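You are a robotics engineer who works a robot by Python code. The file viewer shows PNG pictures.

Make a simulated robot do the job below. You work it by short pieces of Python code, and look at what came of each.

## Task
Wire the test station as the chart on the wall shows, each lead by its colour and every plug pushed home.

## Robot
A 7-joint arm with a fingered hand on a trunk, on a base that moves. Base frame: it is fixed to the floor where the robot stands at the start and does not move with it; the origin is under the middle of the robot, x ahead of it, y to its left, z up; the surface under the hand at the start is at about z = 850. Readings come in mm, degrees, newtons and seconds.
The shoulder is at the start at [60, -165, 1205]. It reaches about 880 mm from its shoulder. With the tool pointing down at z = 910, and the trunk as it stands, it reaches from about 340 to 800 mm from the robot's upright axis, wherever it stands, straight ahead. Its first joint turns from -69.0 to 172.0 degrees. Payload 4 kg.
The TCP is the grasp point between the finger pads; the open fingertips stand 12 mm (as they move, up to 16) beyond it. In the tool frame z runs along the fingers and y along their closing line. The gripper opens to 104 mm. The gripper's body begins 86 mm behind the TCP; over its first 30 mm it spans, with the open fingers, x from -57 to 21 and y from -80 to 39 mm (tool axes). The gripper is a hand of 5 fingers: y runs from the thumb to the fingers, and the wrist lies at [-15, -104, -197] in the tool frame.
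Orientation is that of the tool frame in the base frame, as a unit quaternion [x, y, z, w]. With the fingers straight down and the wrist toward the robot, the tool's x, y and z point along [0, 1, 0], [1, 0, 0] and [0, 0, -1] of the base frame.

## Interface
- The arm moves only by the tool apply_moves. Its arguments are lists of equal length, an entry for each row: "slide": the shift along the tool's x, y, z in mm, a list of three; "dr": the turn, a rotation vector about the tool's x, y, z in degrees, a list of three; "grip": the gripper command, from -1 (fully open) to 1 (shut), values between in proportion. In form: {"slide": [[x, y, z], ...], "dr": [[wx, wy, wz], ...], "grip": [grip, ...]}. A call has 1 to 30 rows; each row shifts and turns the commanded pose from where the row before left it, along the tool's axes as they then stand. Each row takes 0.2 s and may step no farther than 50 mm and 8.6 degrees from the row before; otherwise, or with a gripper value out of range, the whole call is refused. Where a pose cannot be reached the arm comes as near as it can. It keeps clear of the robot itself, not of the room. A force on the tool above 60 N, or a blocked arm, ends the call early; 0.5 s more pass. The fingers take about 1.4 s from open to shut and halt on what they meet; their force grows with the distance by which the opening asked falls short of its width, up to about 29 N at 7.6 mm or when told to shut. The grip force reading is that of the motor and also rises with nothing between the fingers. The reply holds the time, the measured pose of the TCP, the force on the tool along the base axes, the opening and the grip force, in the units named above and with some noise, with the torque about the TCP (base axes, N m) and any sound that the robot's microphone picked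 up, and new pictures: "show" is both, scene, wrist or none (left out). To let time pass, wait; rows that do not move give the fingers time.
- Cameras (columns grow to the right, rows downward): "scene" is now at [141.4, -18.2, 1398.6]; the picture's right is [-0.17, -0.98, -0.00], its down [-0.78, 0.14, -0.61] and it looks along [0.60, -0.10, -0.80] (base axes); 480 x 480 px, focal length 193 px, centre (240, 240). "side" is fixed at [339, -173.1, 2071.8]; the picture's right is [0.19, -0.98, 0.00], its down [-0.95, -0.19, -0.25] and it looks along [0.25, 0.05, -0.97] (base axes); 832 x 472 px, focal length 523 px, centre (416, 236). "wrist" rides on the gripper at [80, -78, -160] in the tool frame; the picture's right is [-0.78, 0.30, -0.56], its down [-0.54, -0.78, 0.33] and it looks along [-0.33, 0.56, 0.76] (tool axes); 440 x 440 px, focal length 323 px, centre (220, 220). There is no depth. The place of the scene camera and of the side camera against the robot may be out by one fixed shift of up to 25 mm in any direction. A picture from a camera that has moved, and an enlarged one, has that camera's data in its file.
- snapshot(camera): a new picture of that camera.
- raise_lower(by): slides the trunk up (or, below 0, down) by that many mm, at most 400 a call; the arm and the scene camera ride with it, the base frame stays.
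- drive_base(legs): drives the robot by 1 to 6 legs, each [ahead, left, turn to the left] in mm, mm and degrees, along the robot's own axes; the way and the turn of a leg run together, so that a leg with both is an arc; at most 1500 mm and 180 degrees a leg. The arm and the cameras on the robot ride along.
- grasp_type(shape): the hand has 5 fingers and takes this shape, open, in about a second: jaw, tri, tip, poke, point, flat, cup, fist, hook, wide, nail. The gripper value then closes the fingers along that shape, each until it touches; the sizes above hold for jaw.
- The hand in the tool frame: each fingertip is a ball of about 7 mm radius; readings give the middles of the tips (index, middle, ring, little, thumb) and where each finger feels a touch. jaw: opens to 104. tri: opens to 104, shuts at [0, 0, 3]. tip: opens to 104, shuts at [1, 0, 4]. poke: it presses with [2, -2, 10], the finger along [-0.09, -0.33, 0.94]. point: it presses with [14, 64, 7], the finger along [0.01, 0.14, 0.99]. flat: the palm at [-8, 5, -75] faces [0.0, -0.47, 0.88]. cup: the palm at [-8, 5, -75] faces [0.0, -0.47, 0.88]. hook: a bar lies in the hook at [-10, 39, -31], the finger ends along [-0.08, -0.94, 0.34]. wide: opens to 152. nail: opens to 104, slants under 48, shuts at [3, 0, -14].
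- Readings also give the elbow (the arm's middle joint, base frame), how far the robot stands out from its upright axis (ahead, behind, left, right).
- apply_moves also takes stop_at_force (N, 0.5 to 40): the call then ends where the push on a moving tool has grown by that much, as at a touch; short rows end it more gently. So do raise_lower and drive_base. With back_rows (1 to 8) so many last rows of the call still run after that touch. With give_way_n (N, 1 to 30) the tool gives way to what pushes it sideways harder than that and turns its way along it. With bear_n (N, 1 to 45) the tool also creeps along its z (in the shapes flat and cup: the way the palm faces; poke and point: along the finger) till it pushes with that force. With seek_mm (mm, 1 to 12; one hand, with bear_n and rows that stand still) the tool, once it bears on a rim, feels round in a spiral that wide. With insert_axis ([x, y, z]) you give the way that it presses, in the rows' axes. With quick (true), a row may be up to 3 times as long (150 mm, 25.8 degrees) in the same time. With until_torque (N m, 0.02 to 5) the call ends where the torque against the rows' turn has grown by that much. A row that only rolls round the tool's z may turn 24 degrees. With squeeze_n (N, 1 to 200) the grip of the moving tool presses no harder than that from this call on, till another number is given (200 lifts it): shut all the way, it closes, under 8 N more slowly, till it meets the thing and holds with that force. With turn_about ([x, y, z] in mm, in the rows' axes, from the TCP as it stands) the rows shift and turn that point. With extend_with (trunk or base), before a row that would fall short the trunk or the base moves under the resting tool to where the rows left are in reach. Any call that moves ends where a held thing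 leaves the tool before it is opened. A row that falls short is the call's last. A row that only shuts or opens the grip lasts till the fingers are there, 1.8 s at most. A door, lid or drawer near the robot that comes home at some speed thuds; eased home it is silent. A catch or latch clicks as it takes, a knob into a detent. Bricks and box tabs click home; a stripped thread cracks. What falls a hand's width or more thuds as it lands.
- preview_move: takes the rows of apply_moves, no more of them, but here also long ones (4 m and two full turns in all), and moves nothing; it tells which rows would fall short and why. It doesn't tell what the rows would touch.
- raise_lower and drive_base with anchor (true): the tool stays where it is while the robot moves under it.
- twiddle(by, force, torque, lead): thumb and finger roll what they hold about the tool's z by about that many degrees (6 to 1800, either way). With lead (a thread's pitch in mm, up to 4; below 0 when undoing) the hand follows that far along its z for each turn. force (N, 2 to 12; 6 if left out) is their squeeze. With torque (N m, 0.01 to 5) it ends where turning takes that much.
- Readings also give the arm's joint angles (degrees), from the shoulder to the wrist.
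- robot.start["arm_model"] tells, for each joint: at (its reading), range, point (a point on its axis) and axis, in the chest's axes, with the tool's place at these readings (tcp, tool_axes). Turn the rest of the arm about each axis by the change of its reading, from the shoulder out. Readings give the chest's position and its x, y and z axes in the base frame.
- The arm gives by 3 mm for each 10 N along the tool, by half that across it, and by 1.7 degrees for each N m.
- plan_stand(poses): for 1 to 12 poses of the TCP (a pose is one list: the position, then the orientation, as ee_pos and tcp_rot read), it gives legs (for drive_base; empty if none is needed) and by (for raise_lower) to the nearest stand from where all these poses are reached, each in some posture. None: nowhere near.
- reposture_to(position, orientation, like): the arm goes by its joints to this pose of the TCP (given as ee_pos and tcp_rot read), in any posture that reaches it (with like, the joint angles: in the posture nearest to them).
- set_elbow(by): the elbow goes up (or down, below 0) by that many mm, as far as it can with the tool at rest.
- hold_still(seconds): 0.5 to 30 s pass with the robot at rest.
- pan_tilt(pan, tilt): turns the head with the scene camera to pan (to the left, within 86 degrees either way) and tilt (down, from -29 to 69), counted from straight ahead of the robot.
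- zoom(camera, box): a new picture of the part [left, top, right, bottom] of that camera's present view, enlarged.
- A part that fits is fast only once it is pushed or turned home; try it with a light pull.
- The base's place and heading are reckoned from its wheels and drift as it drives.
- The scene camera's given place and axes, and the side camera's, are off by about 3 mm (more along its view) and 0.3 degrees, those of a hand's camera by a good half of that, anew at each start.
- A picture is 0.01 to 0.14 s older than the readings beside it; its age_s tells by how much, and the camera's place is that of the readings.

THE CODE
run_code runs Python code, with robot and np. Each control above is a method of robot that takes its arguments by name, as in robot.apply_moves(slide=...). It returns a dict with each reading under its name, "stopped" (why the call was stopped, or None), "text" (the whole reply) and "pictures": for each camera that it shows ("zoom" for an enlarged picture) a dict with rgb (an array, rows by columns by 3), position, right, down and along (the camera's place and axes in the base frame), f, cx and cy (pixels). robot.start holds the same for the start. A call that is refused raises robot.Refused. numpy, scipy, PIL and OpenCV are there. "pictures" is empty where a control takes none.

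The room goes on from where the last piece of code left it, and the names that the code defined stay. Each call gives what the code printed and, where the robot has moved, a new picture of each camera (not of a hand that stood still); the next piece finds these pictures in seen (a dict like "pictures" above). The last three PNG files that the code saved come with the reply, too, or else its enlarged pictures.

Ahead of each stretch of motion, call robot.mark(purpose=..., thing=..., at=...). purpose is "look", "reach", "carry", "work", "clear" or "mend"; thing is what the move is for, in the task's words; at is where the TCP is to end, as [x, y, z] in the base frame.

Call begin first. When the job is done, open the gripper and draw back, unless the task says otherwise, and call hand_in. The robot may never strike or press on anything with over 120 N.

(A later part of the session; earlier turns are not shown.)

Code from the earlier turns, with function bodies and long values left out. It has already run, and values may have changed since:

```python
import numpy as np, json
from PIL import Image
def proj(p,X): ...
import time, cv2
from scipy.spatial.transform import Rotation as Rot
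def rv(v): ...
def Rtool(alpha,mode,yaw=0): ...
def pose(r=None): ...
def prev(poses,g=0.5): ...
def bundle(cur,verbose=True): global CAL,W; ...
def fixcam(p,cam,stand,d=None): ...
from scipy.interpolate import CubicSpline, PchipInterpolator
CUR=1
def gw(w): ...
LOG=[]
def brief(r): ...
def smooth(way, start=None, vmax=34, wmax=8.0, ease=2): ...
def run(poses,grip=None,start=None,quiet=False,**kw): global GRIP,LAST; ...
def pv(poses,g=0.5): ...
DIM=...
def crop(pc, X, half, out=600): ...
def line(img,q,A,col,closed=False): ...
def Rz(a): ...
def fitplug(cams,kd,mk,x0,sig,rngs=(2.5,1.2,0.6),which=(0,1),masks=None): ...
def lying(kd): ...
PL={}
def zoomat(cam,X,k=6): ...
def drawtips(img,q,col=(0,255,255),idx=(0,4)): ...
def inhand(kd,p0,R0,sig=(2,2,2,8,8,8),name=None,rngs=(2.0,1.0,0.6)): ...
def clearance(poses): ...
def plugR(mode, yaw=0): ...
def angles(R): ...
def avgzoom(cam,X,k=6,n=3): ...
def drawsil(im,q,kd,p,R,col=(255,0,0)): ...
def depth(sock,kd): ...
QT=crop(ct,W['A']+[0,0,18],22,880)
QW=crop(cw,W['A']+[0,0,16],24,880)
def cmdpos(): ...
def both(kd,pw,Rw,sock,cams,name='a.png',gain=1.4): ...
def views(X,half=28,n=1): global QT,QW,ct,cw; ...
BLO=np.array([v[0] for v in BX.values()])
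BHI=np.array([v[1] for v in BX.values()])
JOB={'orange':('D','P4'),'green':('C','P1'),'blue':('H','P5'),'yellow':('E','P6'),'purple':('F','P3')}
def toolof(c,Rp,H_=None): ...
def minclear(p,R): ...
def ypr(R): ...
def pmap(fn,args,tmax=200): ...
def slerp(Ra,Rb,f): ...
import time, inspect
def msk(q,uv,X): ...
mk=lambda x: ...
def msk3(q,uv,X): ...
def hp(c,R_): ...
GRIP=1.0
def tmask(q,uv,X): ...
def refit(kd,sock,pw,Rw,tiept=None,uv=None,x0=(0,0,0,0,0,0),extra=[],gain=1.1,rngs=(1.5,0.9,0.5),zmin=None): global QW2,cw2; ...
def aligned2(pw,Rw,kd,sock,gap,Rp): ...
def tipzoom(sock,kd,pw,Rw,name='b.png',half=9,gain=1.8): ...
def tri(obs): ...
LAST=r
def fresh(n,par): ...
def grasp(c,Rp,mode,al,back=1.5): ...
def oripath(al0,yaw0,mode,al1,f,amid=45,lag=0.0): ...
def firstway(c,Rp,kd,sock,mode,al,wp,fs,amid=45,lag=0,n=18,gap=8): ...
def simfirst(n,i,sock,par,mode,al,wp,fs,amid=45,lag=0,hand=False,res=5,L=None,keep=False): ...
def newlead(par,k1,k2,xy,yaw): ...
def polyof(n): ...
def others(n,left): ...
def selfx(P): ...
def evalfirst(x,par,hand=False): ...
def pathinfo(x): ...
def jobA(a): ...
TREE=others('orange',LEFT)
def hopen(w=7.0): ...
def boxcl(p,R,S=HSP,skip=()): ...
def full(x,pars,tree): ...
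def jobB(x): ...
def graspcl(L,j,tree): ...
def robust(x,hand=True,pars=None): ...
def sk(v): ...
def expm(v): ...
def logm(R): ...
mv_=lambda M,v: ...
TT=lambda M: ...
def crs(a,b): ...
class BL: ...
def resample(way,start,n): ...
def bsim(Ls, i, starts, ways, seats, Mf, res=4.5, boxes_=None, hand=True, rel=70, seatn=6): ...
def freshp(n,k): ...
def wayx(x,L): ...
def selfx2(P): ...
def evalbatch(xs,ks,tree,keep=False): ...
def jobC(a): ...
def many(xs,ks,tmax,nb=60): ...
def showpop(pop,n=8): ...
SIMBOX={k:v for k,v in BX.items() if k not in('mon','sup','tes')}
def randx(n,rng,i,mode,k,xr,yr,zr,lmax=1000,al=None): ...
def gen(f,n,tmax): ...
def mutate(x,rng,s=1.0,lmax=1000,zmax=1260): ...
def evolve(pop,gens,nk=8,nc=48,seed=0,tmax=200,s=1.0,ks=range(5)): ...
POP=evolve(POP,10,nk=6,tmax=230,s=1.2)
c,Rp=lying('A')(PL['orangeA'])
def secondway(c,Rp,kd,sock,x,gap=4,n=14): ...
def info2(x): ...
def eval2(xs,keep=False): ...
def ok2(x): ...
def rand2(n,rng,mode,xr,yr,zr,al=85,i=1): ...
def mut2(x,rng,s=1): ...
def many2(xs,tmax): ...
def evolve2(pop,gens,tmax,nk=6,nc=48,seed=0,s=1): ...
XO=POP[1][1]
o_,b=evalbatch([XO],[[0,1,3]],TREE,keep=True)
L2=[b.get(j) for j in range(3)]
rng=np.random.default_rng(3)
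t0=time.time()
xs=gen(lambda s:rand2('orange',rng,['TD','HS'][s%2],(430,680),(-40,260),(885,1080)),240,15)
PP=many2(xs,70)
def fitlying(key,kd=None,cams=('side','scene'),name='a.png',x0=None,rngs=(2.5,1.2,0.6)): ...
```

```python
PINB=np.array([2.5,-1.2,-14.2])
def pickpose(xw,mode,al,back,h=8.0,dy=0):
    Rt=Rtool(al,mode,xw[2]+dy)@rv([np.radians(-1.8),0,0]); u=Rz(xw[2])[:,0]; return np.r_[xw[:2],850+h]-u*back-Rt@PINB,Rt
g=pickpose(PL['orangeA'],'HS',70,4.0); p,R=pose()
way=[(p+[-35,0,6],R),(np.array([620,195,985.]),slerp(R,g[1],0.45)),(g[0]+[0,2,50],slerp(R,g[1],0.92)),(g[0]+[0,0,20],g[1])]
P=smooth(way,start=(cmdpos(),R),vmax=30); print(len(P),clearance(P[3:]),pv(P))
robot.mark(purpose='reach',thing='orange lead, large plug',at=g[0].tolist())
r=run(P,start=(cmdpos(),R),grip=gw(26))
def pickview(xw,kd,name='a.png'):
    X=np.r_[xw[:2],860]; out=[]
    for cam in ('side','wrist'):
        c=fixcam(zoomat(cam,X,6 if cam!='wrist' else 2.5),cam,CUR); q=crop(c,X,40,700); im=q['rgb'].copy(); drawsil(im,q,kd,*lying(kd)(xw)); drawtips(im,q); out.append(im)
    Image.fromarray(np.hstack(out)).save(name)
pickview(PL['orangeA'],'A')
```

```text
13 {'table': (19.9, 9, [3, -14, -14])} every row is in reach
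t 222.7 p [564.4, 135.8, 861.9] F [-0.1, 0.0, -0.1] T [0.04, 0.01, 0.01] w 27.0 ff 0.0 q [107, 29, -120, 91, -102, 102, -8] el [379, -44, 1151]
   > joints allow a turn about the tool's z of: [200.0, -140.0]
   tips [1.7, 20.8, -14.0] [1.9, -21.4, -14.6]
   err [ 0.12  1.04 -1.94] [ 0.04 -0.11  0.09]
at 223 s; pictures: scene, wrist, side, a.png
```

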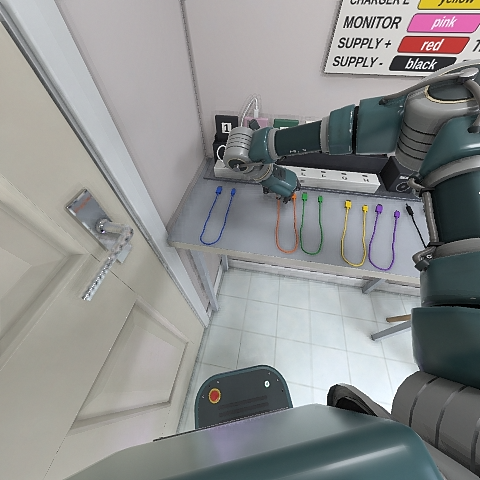

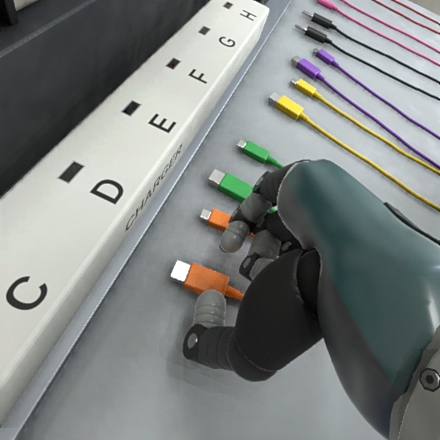

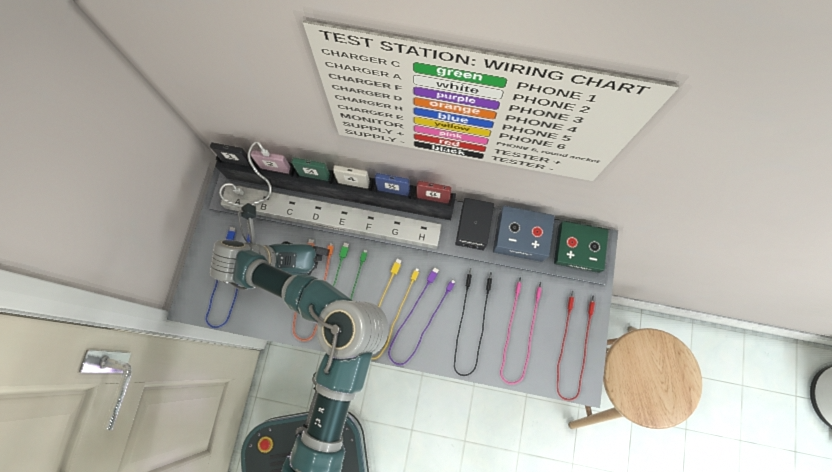

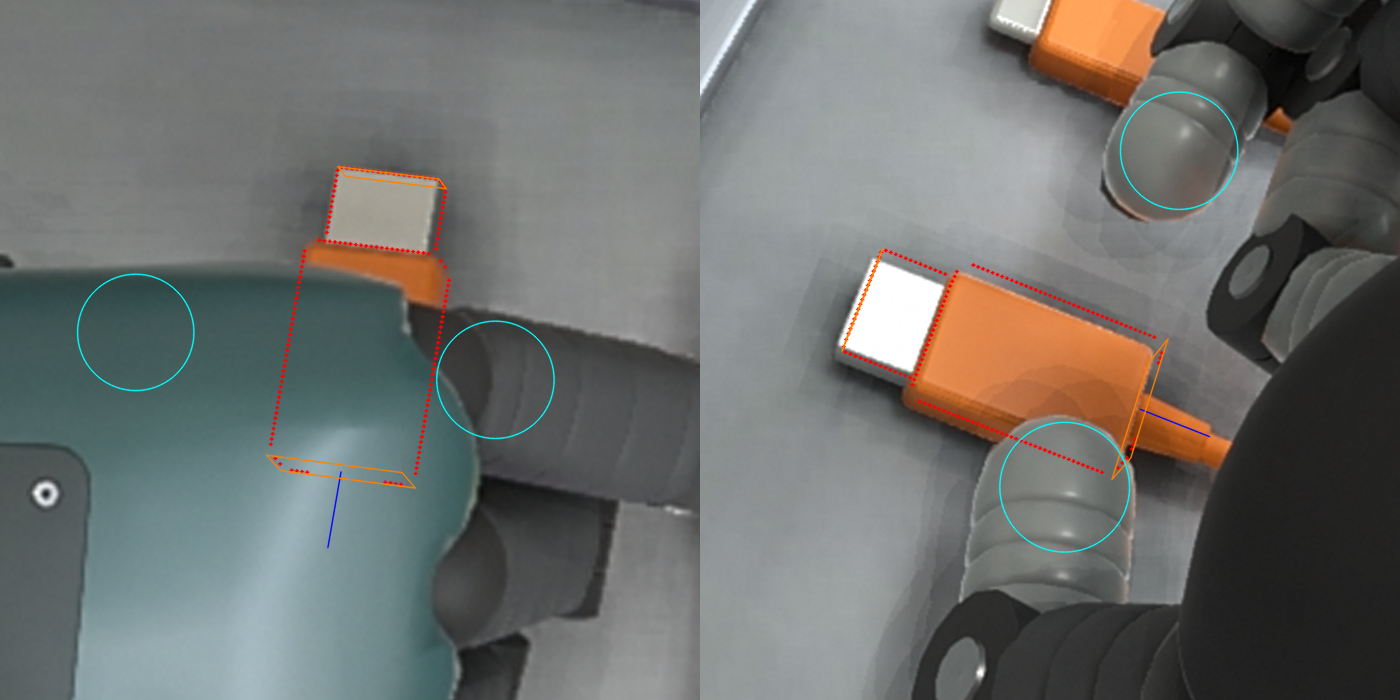

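```python
def pinch(g,w,sq=12,dxy=(0,0),lift=(3,8,14,22)):
    global LAST,GRIP
    p,R=pose(); pc=cmdpos(); tgt=g[0]+[dxy[0],dxy[1],0]; hh=pc[2]-tgt[2]; zs=[z for z in (16,11,7,4,2,0.5,-1,-2.5) if z<hh-2]
    P=[(np.r_[(p+(tgt-p)*min(1,(k+1)/2))[:2],tgt[2]+z],slerp(R,g[1],min(1,(k+1)/2))) for k,z in enumerate(zs)]
    r=run(P,start=(np.r_[p[:2],pc[2]],R),grip=gw(w),stop_at_force=2.0)
    r=robot.apply_moves(slide=[[0,0,0]]*3,dr=[[0,0,0]]*3,grip=[gw(w),gw(w),1],bear_n=3,insert_axis=(pose()[1].T@[0,0,-1.0]).tolist(),squeeze_n=sq); LAST=r; LOG.append(r); GRIP=1.0; brief(r)
    p,R=pose(); pc=cmdpos()
    if lift: run([(pc+[0,0,h],R) for h in lift],start=(pc,R))
    return p,R
p,R=pinch(g,23,dxy=(0,1.0)); cp,Rp=lying('A')(PL['orangeA']); H=(R.T@(cp-p),R.T@Rp); print(H[0])
a_,b_,im=inhand('A',H[0],H[1],name='a.png'); print(a_,ypr(b_@H[1].T))
```

```text
t 225.0 p [564.0, 135.2, 844.0] F [0.6, 0.9, 0.5] T [-0.02, 0.0, 0.0] w 23.6 ff 0.0 q [105, 29, -121, 91, -103, 101, -8] el [385, -45, 1144]
   > touch: [-, -, -, -, [-2.0, -21.9, -7.4]]
   > joints allow a turn about the tool's z of: [200.0, -140.0]
   > stopped in row 8: the force on the tool changed by as much as was asked; the commanded pose now lies on the row's line, as far along as the tool got
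   tips [3.0, 18.0, -14.2] [2.9, -21.0, -15.1]
   err [-0.28 -0.56  2.66] [ 0.04 -0.11  0.09]
t 226.7 p [565.1, 134.3, 843.6] F [-0.7, 0.2, 2.4] T [0.02, 0.02, -0.02] w 12.4 ff 6.6 q [105, 28, -121, 91, -103, 101, -8] el [383, -40, 1141]
   > mean force: [-0.22, 0.25, 2.13]
   > touch: [[2.2, 7.9, -12.6], -, -, -, [1.3, -7.7, -11.7]]
   > joints allow a turn about the tool's z of: [200.0, -140.0]
   tips [3.2, 12.8, -14.2] [2.6, -14.4, -16.0]
t 227.9 p [563.3, 135.9, 863.2] F [-0.4, 0.4, 0.3] T [-0.02, 0.01, -0.01] w 12.4 ff 5.3 q [107, 29, -120, 92, -102, 102, -9] el [381, -46, 1152]
   > touch: [[2.7, 7.7, -12.4], -, -, -, [2.1, -8.0, -14.4]]
   > joints allow a turn about the tool's z of: [200.0, -140.0]
   tips [3.2, 12.8, -14.2] [2.6, -14.4, -16.0]
   err [-1.36  1.55 -1.16] [0. 0. 0.]
[ 4.25 -1.86 -9.58]
in hand: change [  0.85  -2.38  -0.81 -12.97   1.11  -0.79] fit 0.97
[ 4.77  0.49 -8.45] [ -4.   1. -12.]
at 228 s; pictures: scene, wrist, side, a.png
```

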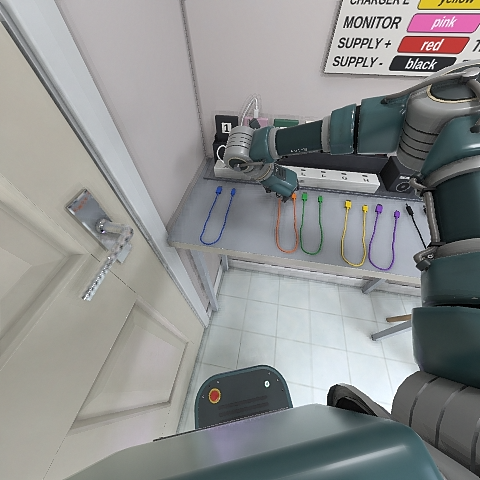

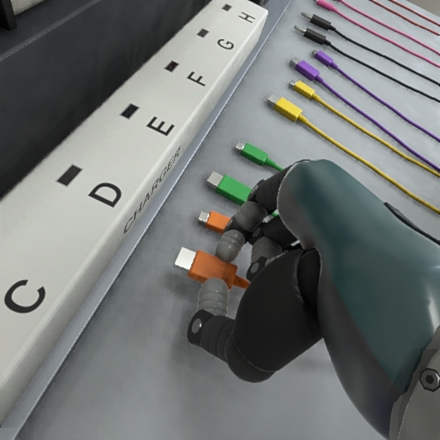

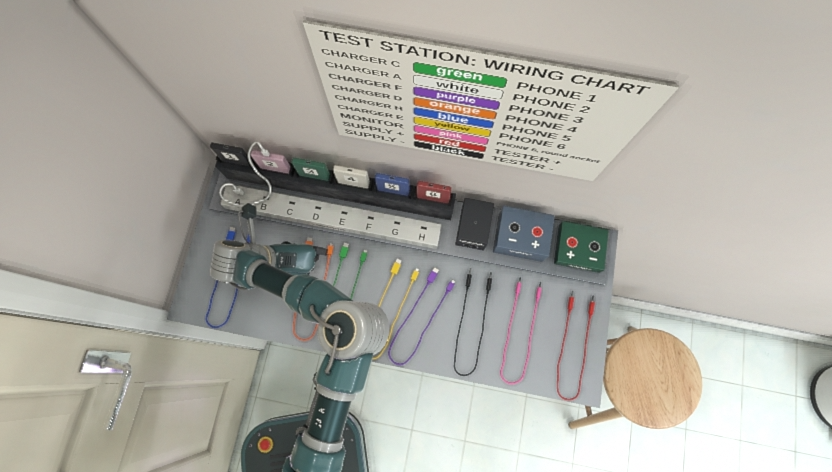

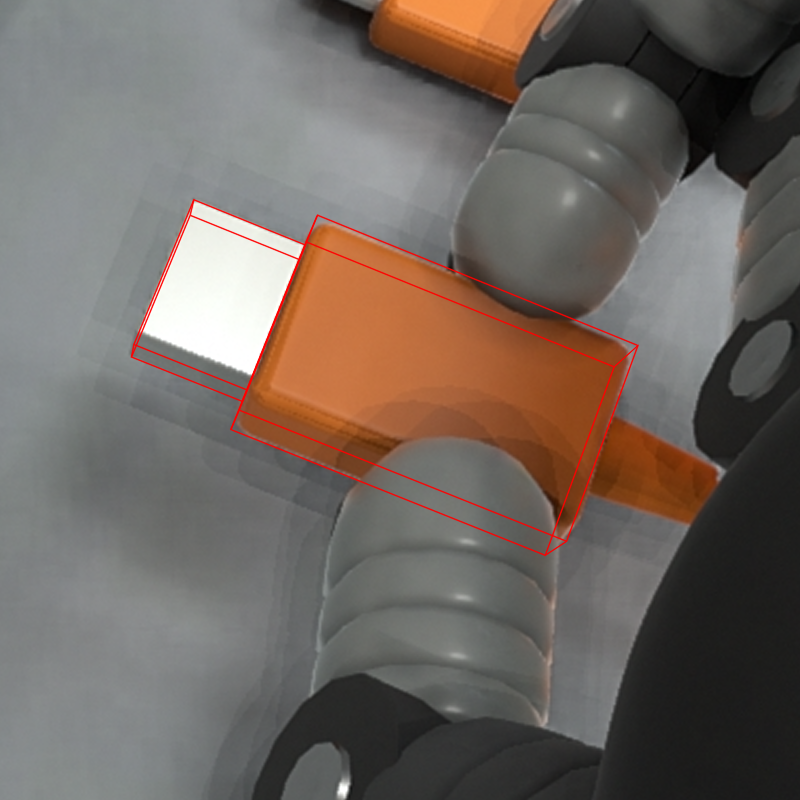

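```python
H=(np.array([4.5,-0.6,-9.6]),H[1])
c,Rp=lying('A')(PL['orangeA']); g_,H_,way,seat=firstway(c,Rp,'A','D','HS',70,XO['wp'],XO['fs'],XO['amid'],XO['lag'])
def retool(way,H_,H): return [toolof(p+R@H_[0],R@H_[1],H) for p,R in way]
WAY=retool(way,H_,H); zs=[(p+R@H[0])[2] for p,R in WAY]; kt=int(np.argmax(zs)); print(len(WAY),kt,np.round(zs))
P=smooth(WAY[1:kt+1],start=(cmdpos(),pose()[1]),vmax=24,wmax=7.5); print(len(P),pv(P),clearance(P))
robot.mark(purpose='carry',thing='orange lead, large plug to charger D',at=WAY[-1][0].tolist())
r=run(P,start=(cmdpos(),pose()[1]))
```

```text
37 20 [ 880.  906.  934.  961.  989. 1016. 1042. 1067. 1089. 1110. 1128. 1147. 1165. 1184. 1201. 1217. 1232. 1244. 1253. 1258. 1260. 1257. 1250. 1238. 1224. 1206.
 1185. 1162. 1138. 1112. 1085. 1057. 1029. 1002.  975.  950.  925.]
33 every row is in reach {}
t 235.8 p [431.2, 51.7, 1256.4] F [0.5, 0.5, 0.2] T [-0.02, 0.04, -0.04] w 11.5 ff 5.4 q [142, 61, -84, 104, -68, 98, 99] el [258, -244, 1218]
   > touch: [[0.8, 6.8, -7.7], -, -, -, [-0.1, -9.2, -9.5]]
   > joints allow a turn about the tool's z of: [70.0, -270.0]
   tips [3.3, 12.2, -14.0] [3.5, -14.8, -14.9]
   err [-0.67 -0.59 -1.  ] [-0.1   0.32 -0.17]
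at 236 s; pictures: scene, wrist, side
```

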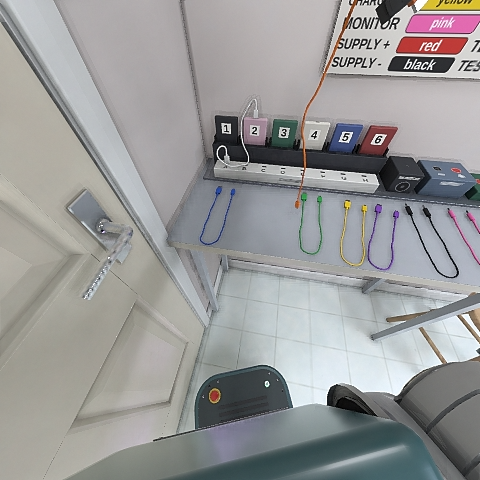

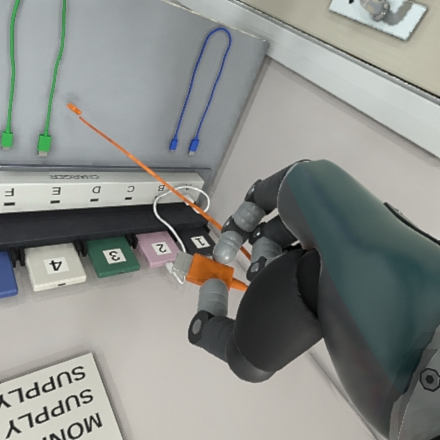

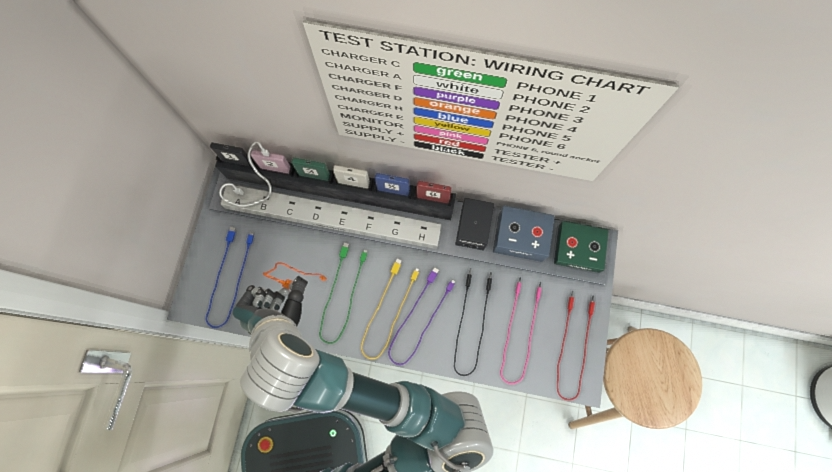

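```python
a_,b_,im=inhand('A',H[0]+[0,0,3],H[1],sig=(3,1,3,4,10,10),name='a.png',rngs=(3,2,1,0.6)); print(a_,ypr(H[1].T@b_))
Ls=[freshp('orange',k) for k in range(5)]; bt,ot=bsim(Ls,0,[g_]*5,[way[:kt+1]]*5,None,26,boxes_=SIMBOX); LT=[bt.get(j) for j in range(5)]
for L in LT: print(L.tell(1))
out=[]
for cam,k in (('side',2.5),('scene',1.6)):
    X=np.array([480,100,1030.]); c=fixcam(avgzoom(cam,X,k,1),cam,CUR); q=crop(c,X,230 if cam=='scene' else 130,900); im=q['rgb'].copy()
    for L,col in zip(LT,[(255,0,0),(0,160,0),(0,0,255),(255,0,255),(0,200,200)]):
        for u in proj(q,np.vstack([L.P[1:],L.plug(1)[0]])): cv2.circle(im,tuple(map(int,u)),2,col,-1)
    out.append(im)
Image.fromarray(np.hstack(out)).save('b.png')
```

```text
in hand: change [  0.78  -0.11   0.54 -10.5   -9.1   -3.56] fit 0.94
[ 5.42 -0.48 -6.84] [ -3.   9. -10.]
c [446. 111. 895.] yaw -1 pitch -86 roll -156
c [437. 113. 909.] yaw -43 pitch -87 roll 160
c [453. 107. 888.] yaw 1 pitch -85 roll -152
c [441. 120. 909.] yaw -20 pitch -87 roll -176
c [449. 106. 889.] yaw 1 pitch -85 roll -153
at 245 s; pictures: a.png, b.png
```

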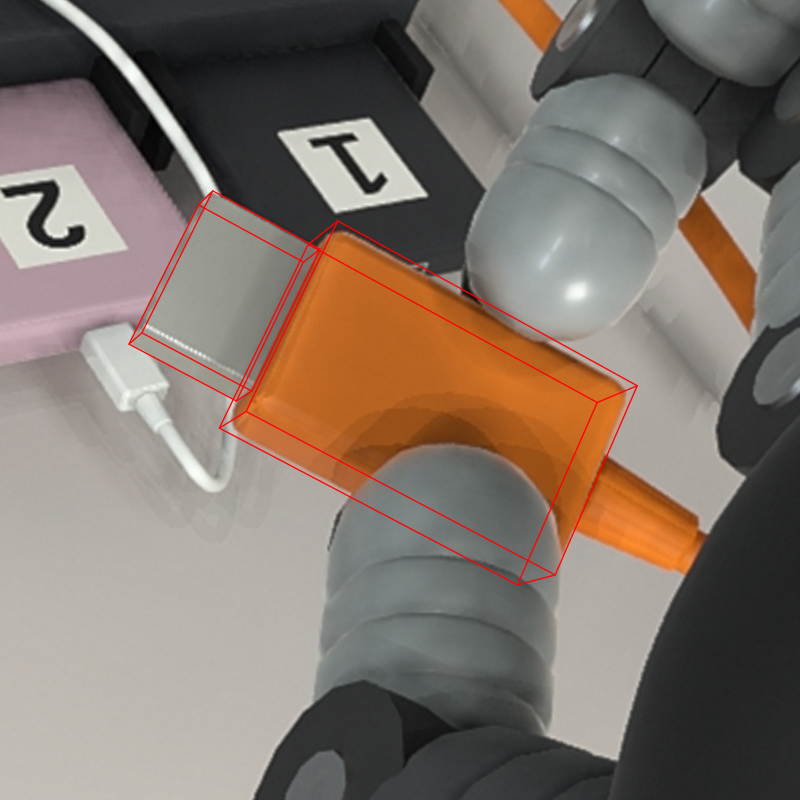

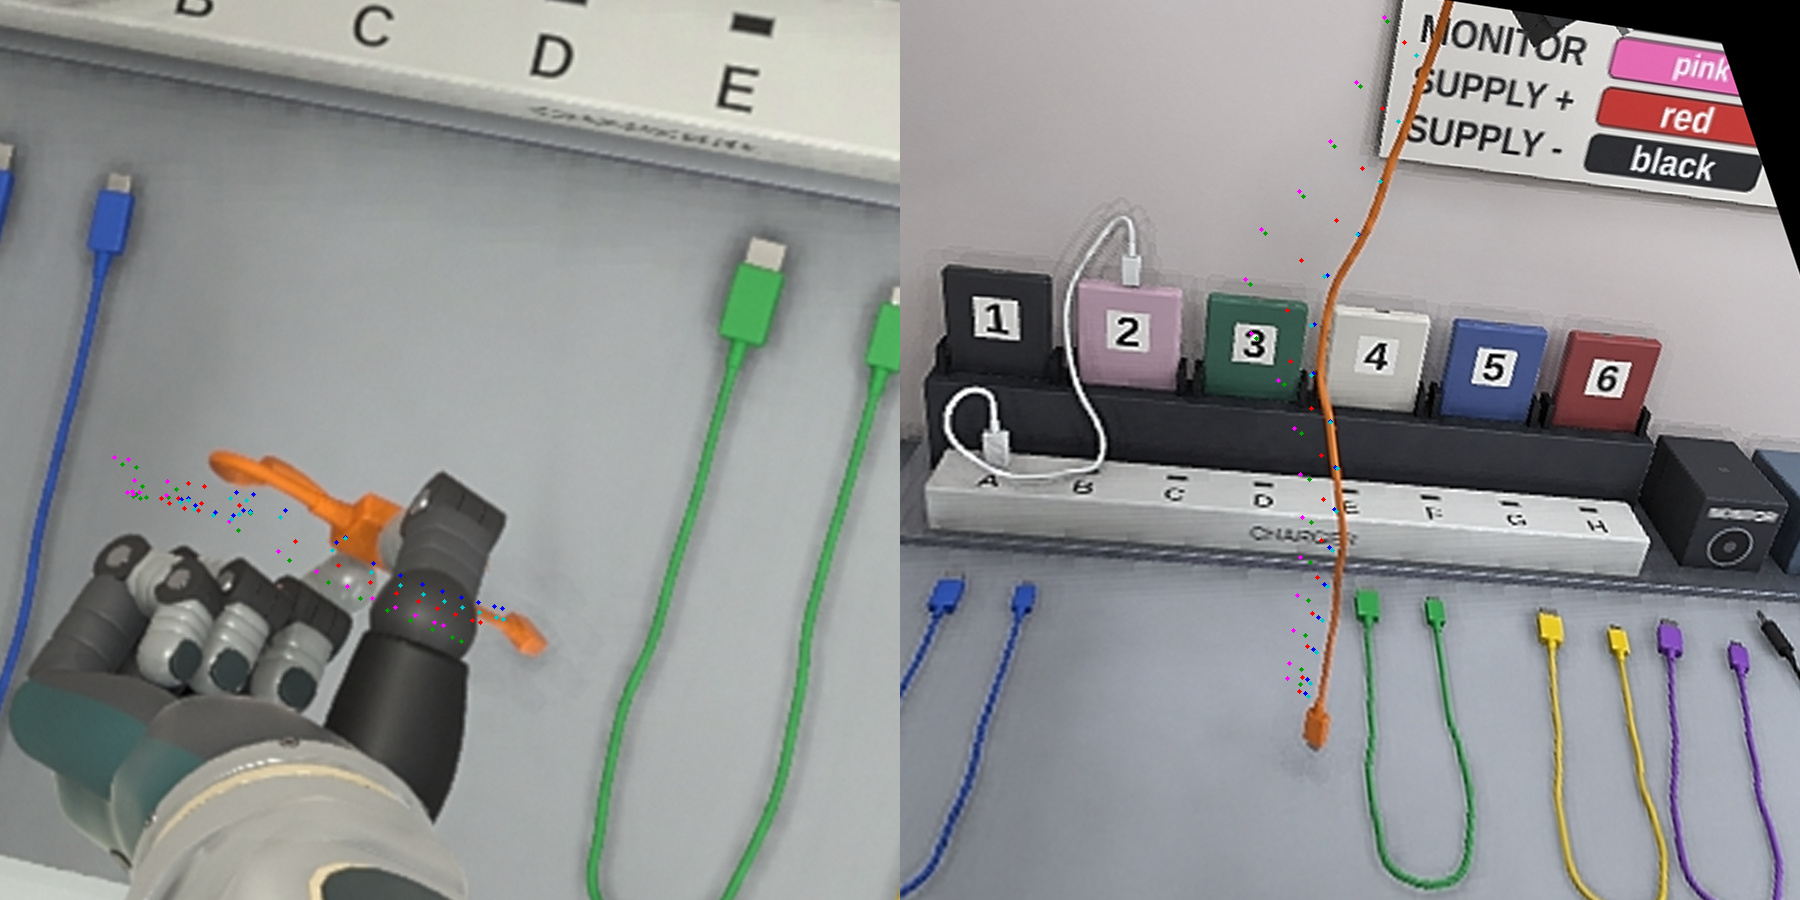

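```python
H=(np.array([5.3,-0.5,-6.9]),H[1]); WAY=retool(way,H_,H); WAY[-1]=(WAY[-1][0]+[0,0,0],WAY[-1][1])
st=(cmdpos(),pose()[1]); P=smooth(WAY[kt+1:],start=st,vmax=22,wmax=7.5); print(len(P),clearance(P))
r=run(P,start=st)
```

```text
22 {}
t 249.9 p [667.8, 131.5, 928.5] F [0.0, -0.4, 0.2] T [0.02, -0.03, -0.01] w 10.2 ff 5.3 q [71, 65, -76, 103, -149, 22, 156] el [299, -236, 1024]
   > touch: [[1.2, 6.9, -7.8], -, -, -, [-1.3, -9.2, -7.7]]
   > joints allow a turn about the tool's z of: [10.0, -230.0]
   tips [3.7, 11.8, -12.2] [3.5, -14.0, -14.6]
   err [ 2.4  -0.46  1.1 ] [ 0.29 -0.06  0.17]
at 250 s; pictures: scene, wrist, side
```

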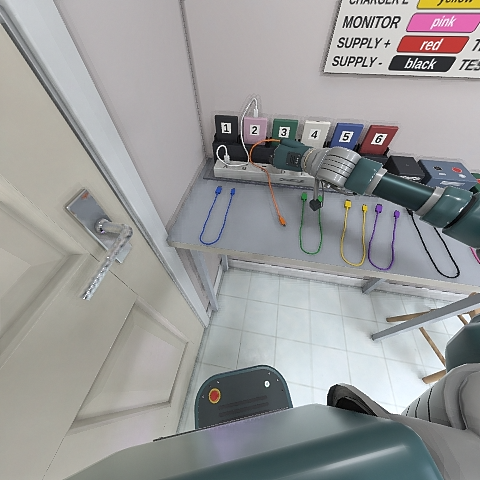

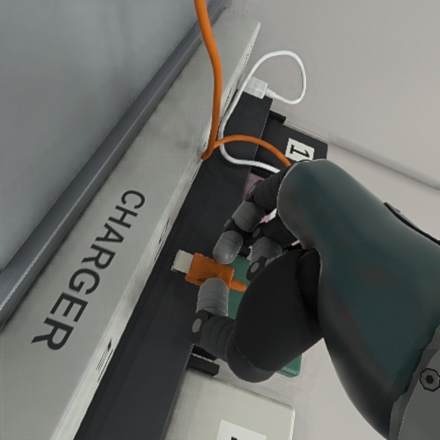

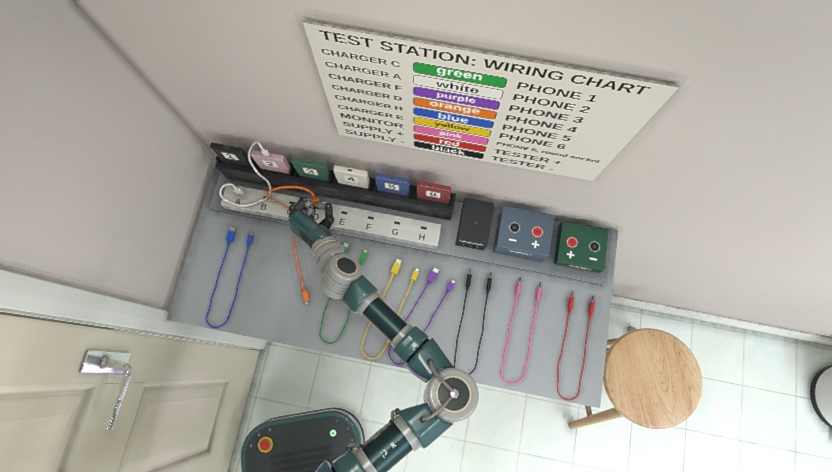

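```python
p,R=pose(); pw,Rw=p+R@H[0],R@H[1]
views(pw+[0,0,-12],30,1); both('A',pw,Rw,'D',[QT,QW],gain=1.3)
c=fixcam(zoomat('side',[440,120,855],6),'side',CUR); Image.fromarray(crop(c,[440,120,855],45,600)['rgb']).save('b.png')
```

```text
at 251 s; pictures: a.png, b.png
```

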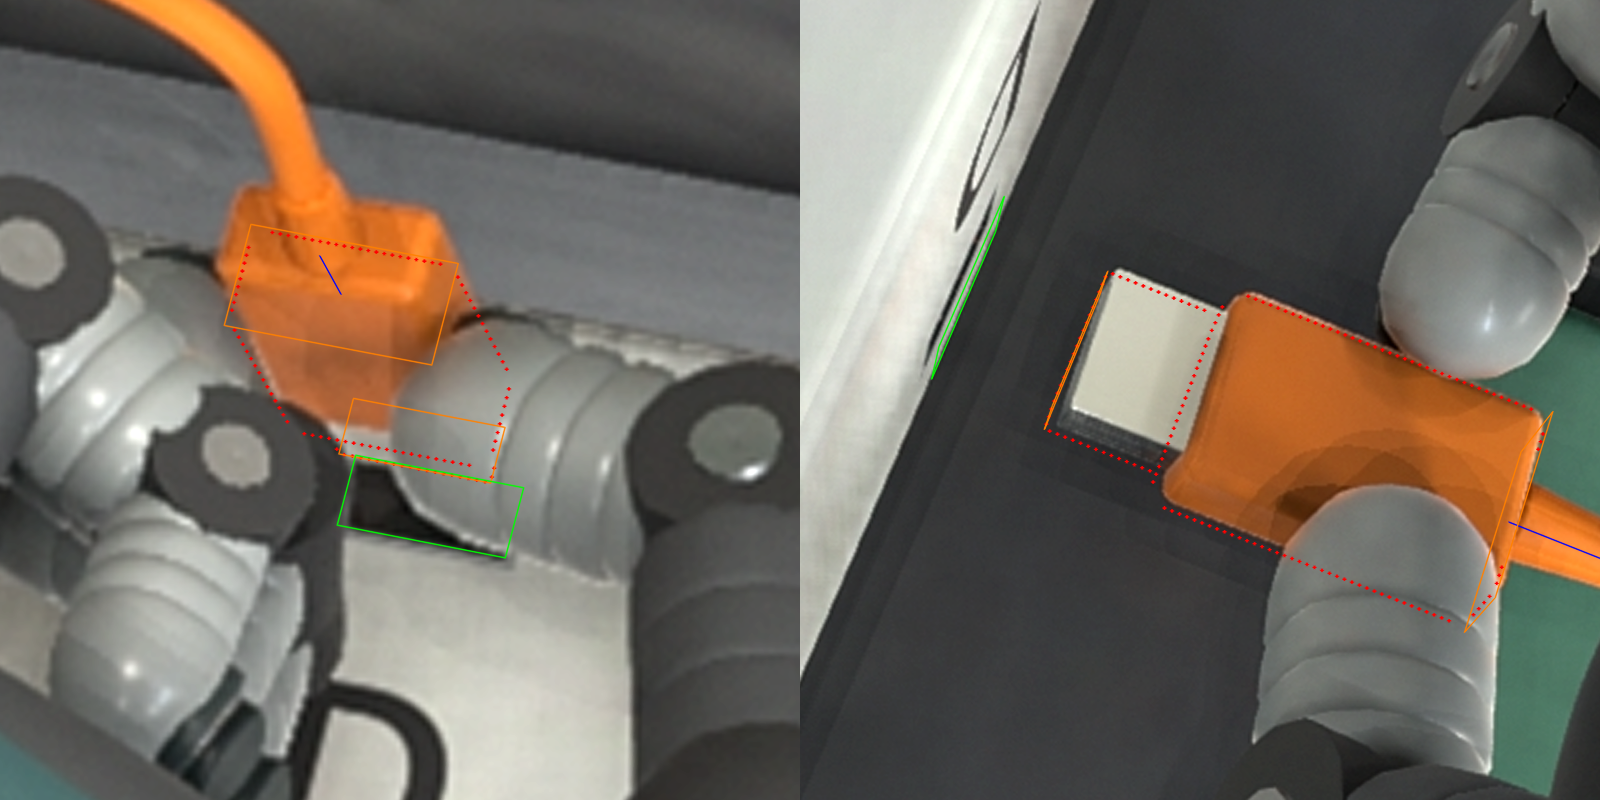

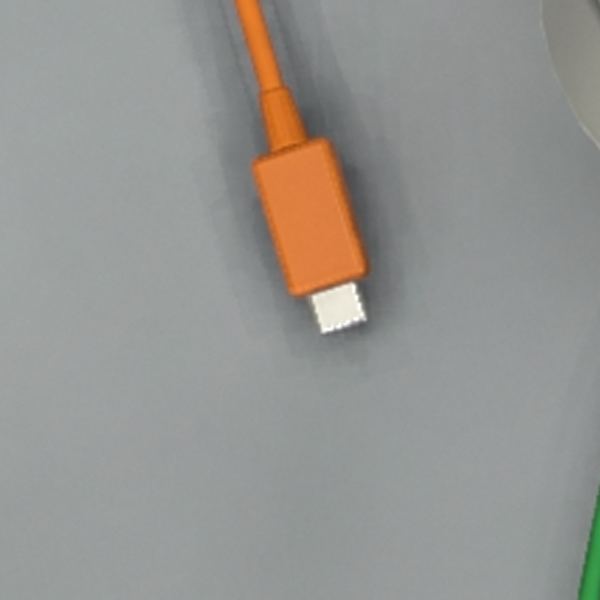

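```python
pw2,Rw2=refit('A','D',pw,Rw,(0,0,0),(161,279),x0=(1.5,0,0,0,4,4),gain=1.3); print(cmdpos(),pose()[0])
```

```text
tie [ 0.22 -0.33  0.71]
x [ 1.95  1.01  1.55 -2.8   6.46  1.42] fit 0.84 tip-sock [ 1.91 -0.46 10.8 ] tilt [-2.5   6.4   1.58] in tool [ 3.18  0.47 -5.57]
[666.66 132.82 929.21] [667.8 131.5 928.5]
at 251 s; pictures: scene, wrist, side, a.png
```

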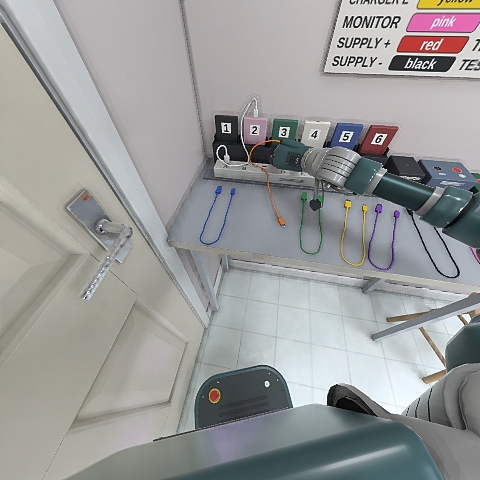

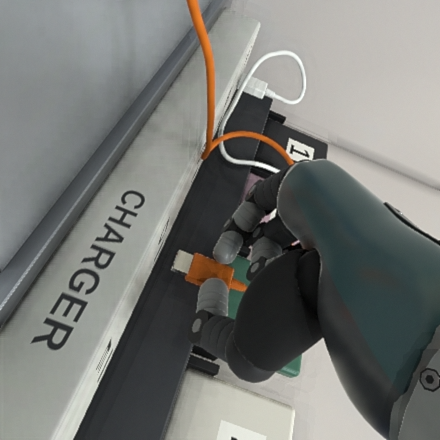

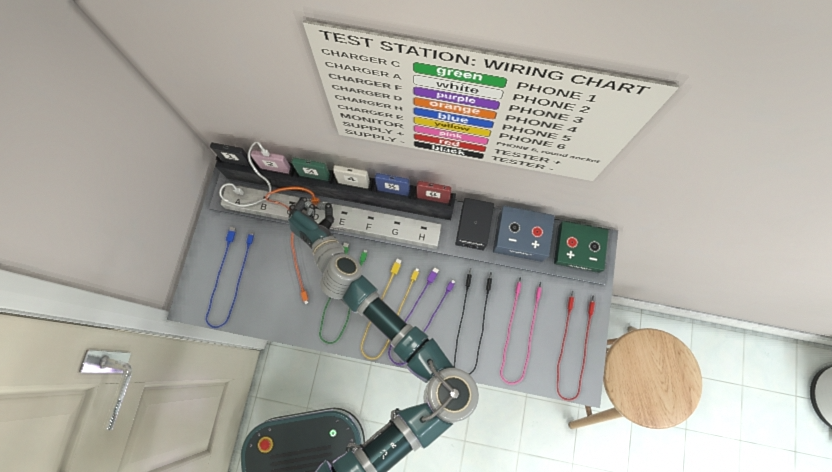

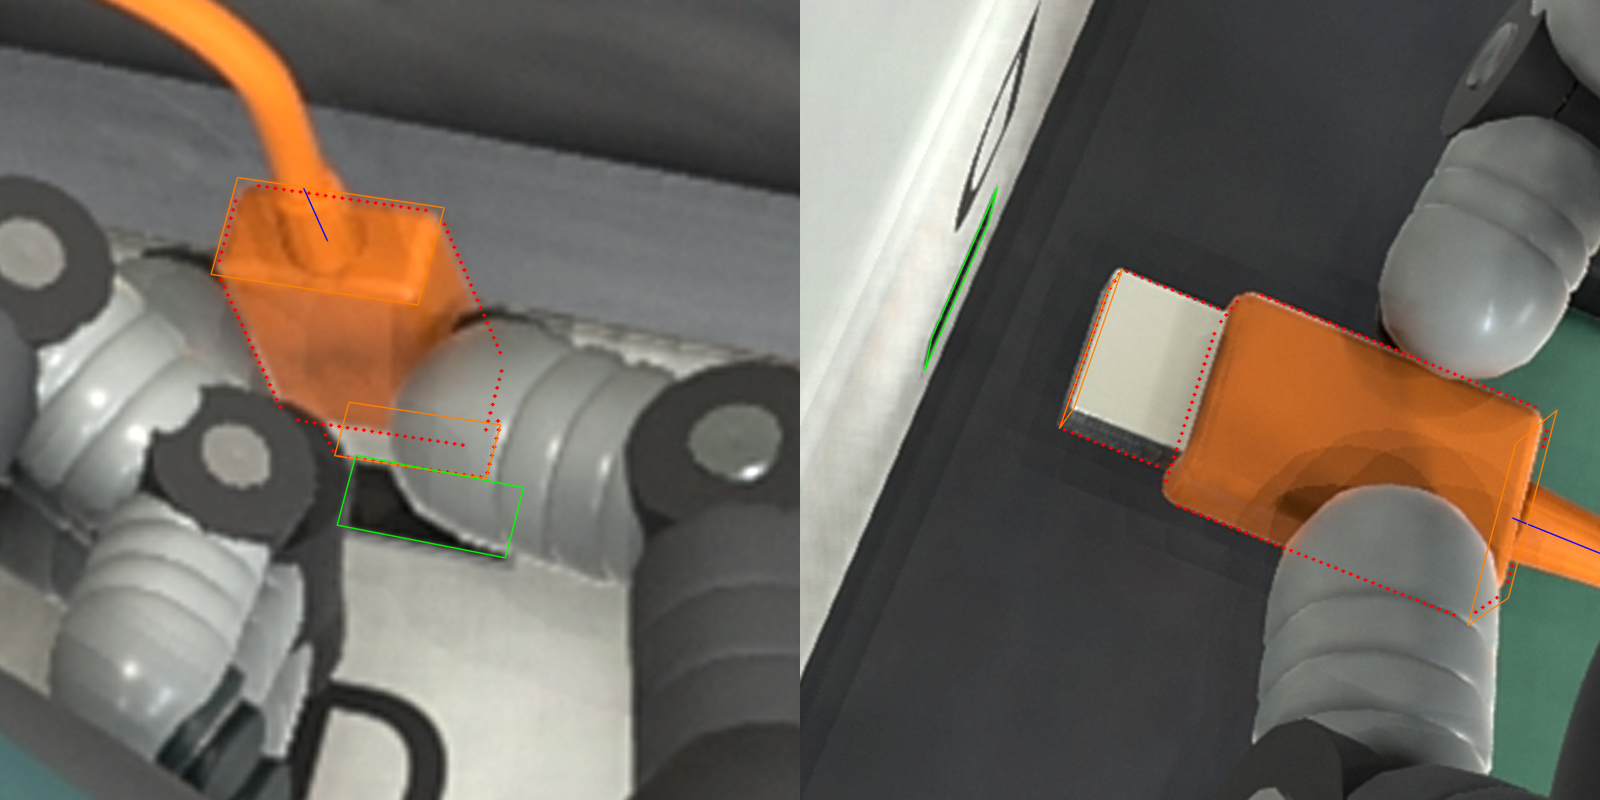

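```python
Rp=rv(np.radians([0,3.0,0]))@plugR('')
g,H=aligned2(pw2,Rw2,'A',W['D'],1.0,Rp); p,R=pose(); pc=cmdpos(); print(g[0],angles(g[1]),clearance([(g[0]-[0,0,7],g[1])]))
robot.mark(purpose='work',thing='orange lead, large plug into charger D',at=(g[0]+[0,0,-10]).tolist())
st=(p+pc)/2
r=run([(st+(g[0]-st)*[0.6,0.6,0.3],slerp(R,g[1],0.5)),(st+(g[0]-st)*[1,1,0.7],g[1]),g],start=(st,R)); print(depth('D','A'),cmdpos())
p,R=pose(); pw,Rw=p+R@H[0],R@H[1]
views(pw+[0,0,-12],30,1); both('A',pw,Rw,'D',[QT,QW],gain=1.3)
```

```text
[664.52 130.73 919.19] (np.float64(16.55407352898611), np.float64(-86.64725445973633), np.float64(1.2680808590752528)) {'table': (6.3, 0, [86, -88, -174]), 'charger': (8.9, 0, [2, -39, -18])}
t 251.5 p [664.4, 132.2, 920.2] F [-0.7, 1.0, -0.3] T [0.02, -0.02, 0.01] w 10.9 ff 5.5 q [56, 63, -62, 104, -162, 22, 161] el [290, -234, 986]
   > touch: [[0.5, 7.1, -8.4], -, -, -, [0.3, -9.2, -8.7]]
   > joints allow a turn about the tool's z of: [0.0, -230.0]
   tips [3.7, 11.8, -12.2] [3.5, -14.0, -14.6]
   err [-0.12  1.47  1.01] [-0.33 -0.17 -0.16]
[-0.05  1.36  1.99] [663.99 131.19 919.34]
at 252 s; pictures: scene, wrist, side, a.png
```

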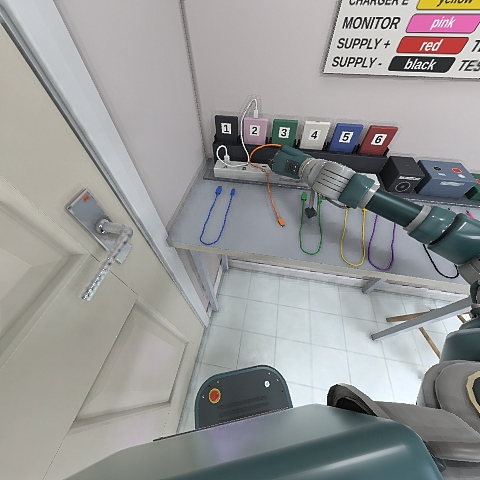

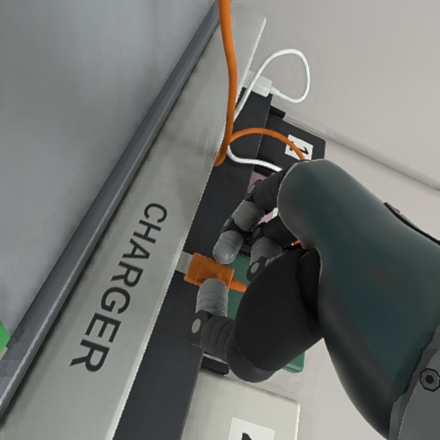

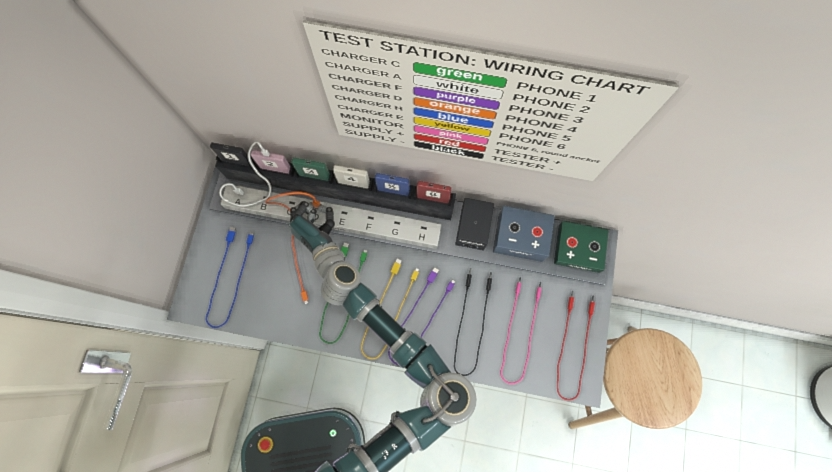

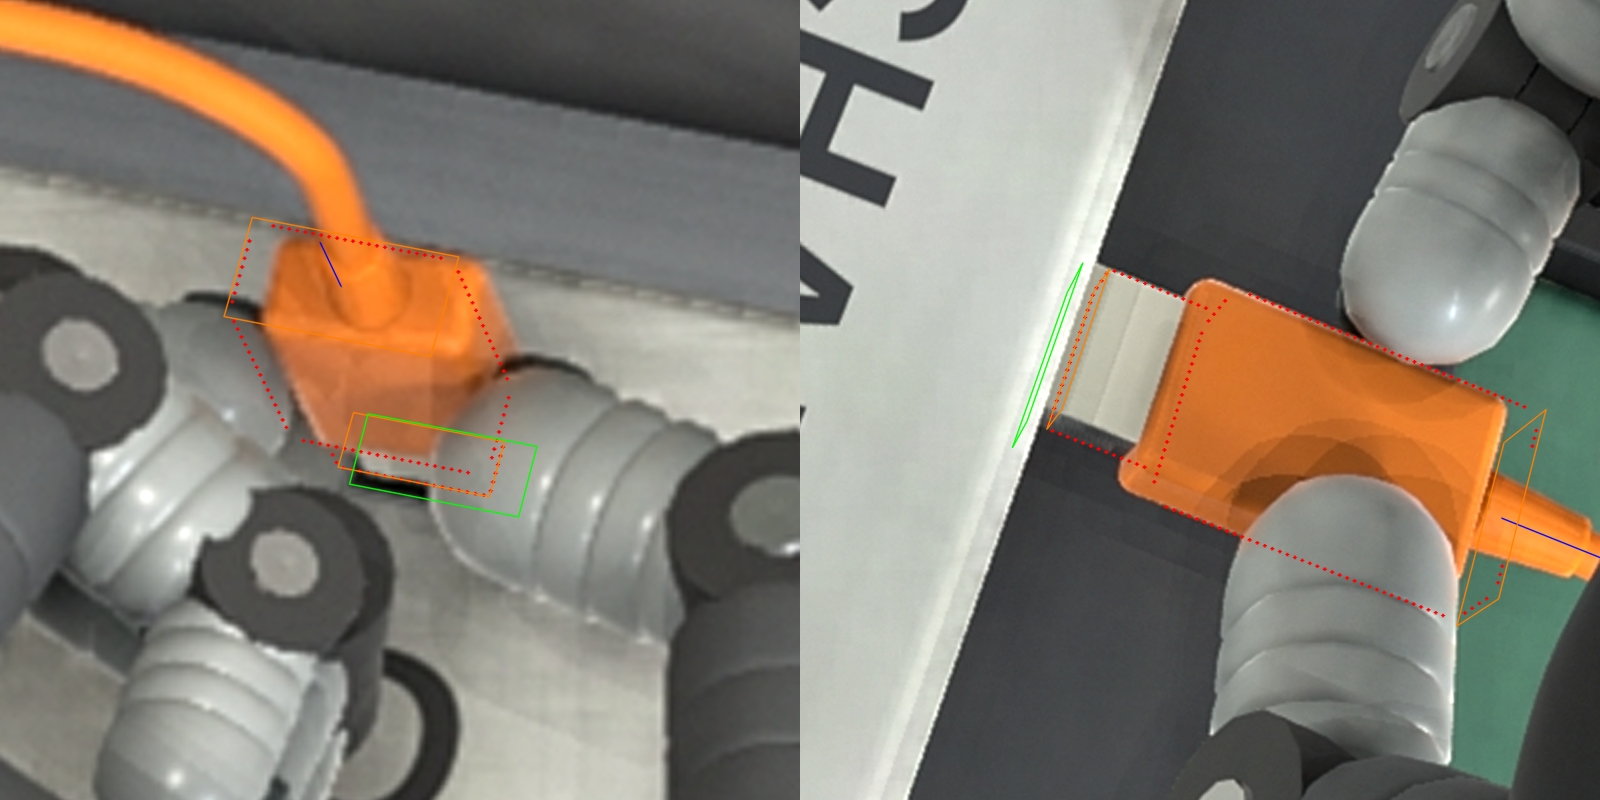

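```python
im=QW['rgb'].copy()
for xx,zz in ((619.26,892.8),(621.3,894.8),(619.85,894.2)): line(im,QW,[[xx,60,zz],[xx,200,zz]],(0,255,0))
Image.fromarray(im).save('b.png')
pw2,Rw2=refit('A','D',pw,Rw,x0=(0,-2,-1.5,0,0,0),gain=1.3)
```

```text
x [ 0.73 -1.55 -2.05  1.25 -1.04  3.67] fit 0.83 tip-sock [ 1.07  0.23 -0.08] tilt [0.84 1.78 3.53] in tool [ 4.86 -1.19 -4.32]
at 252 s; pictures: b.png, a.png
```

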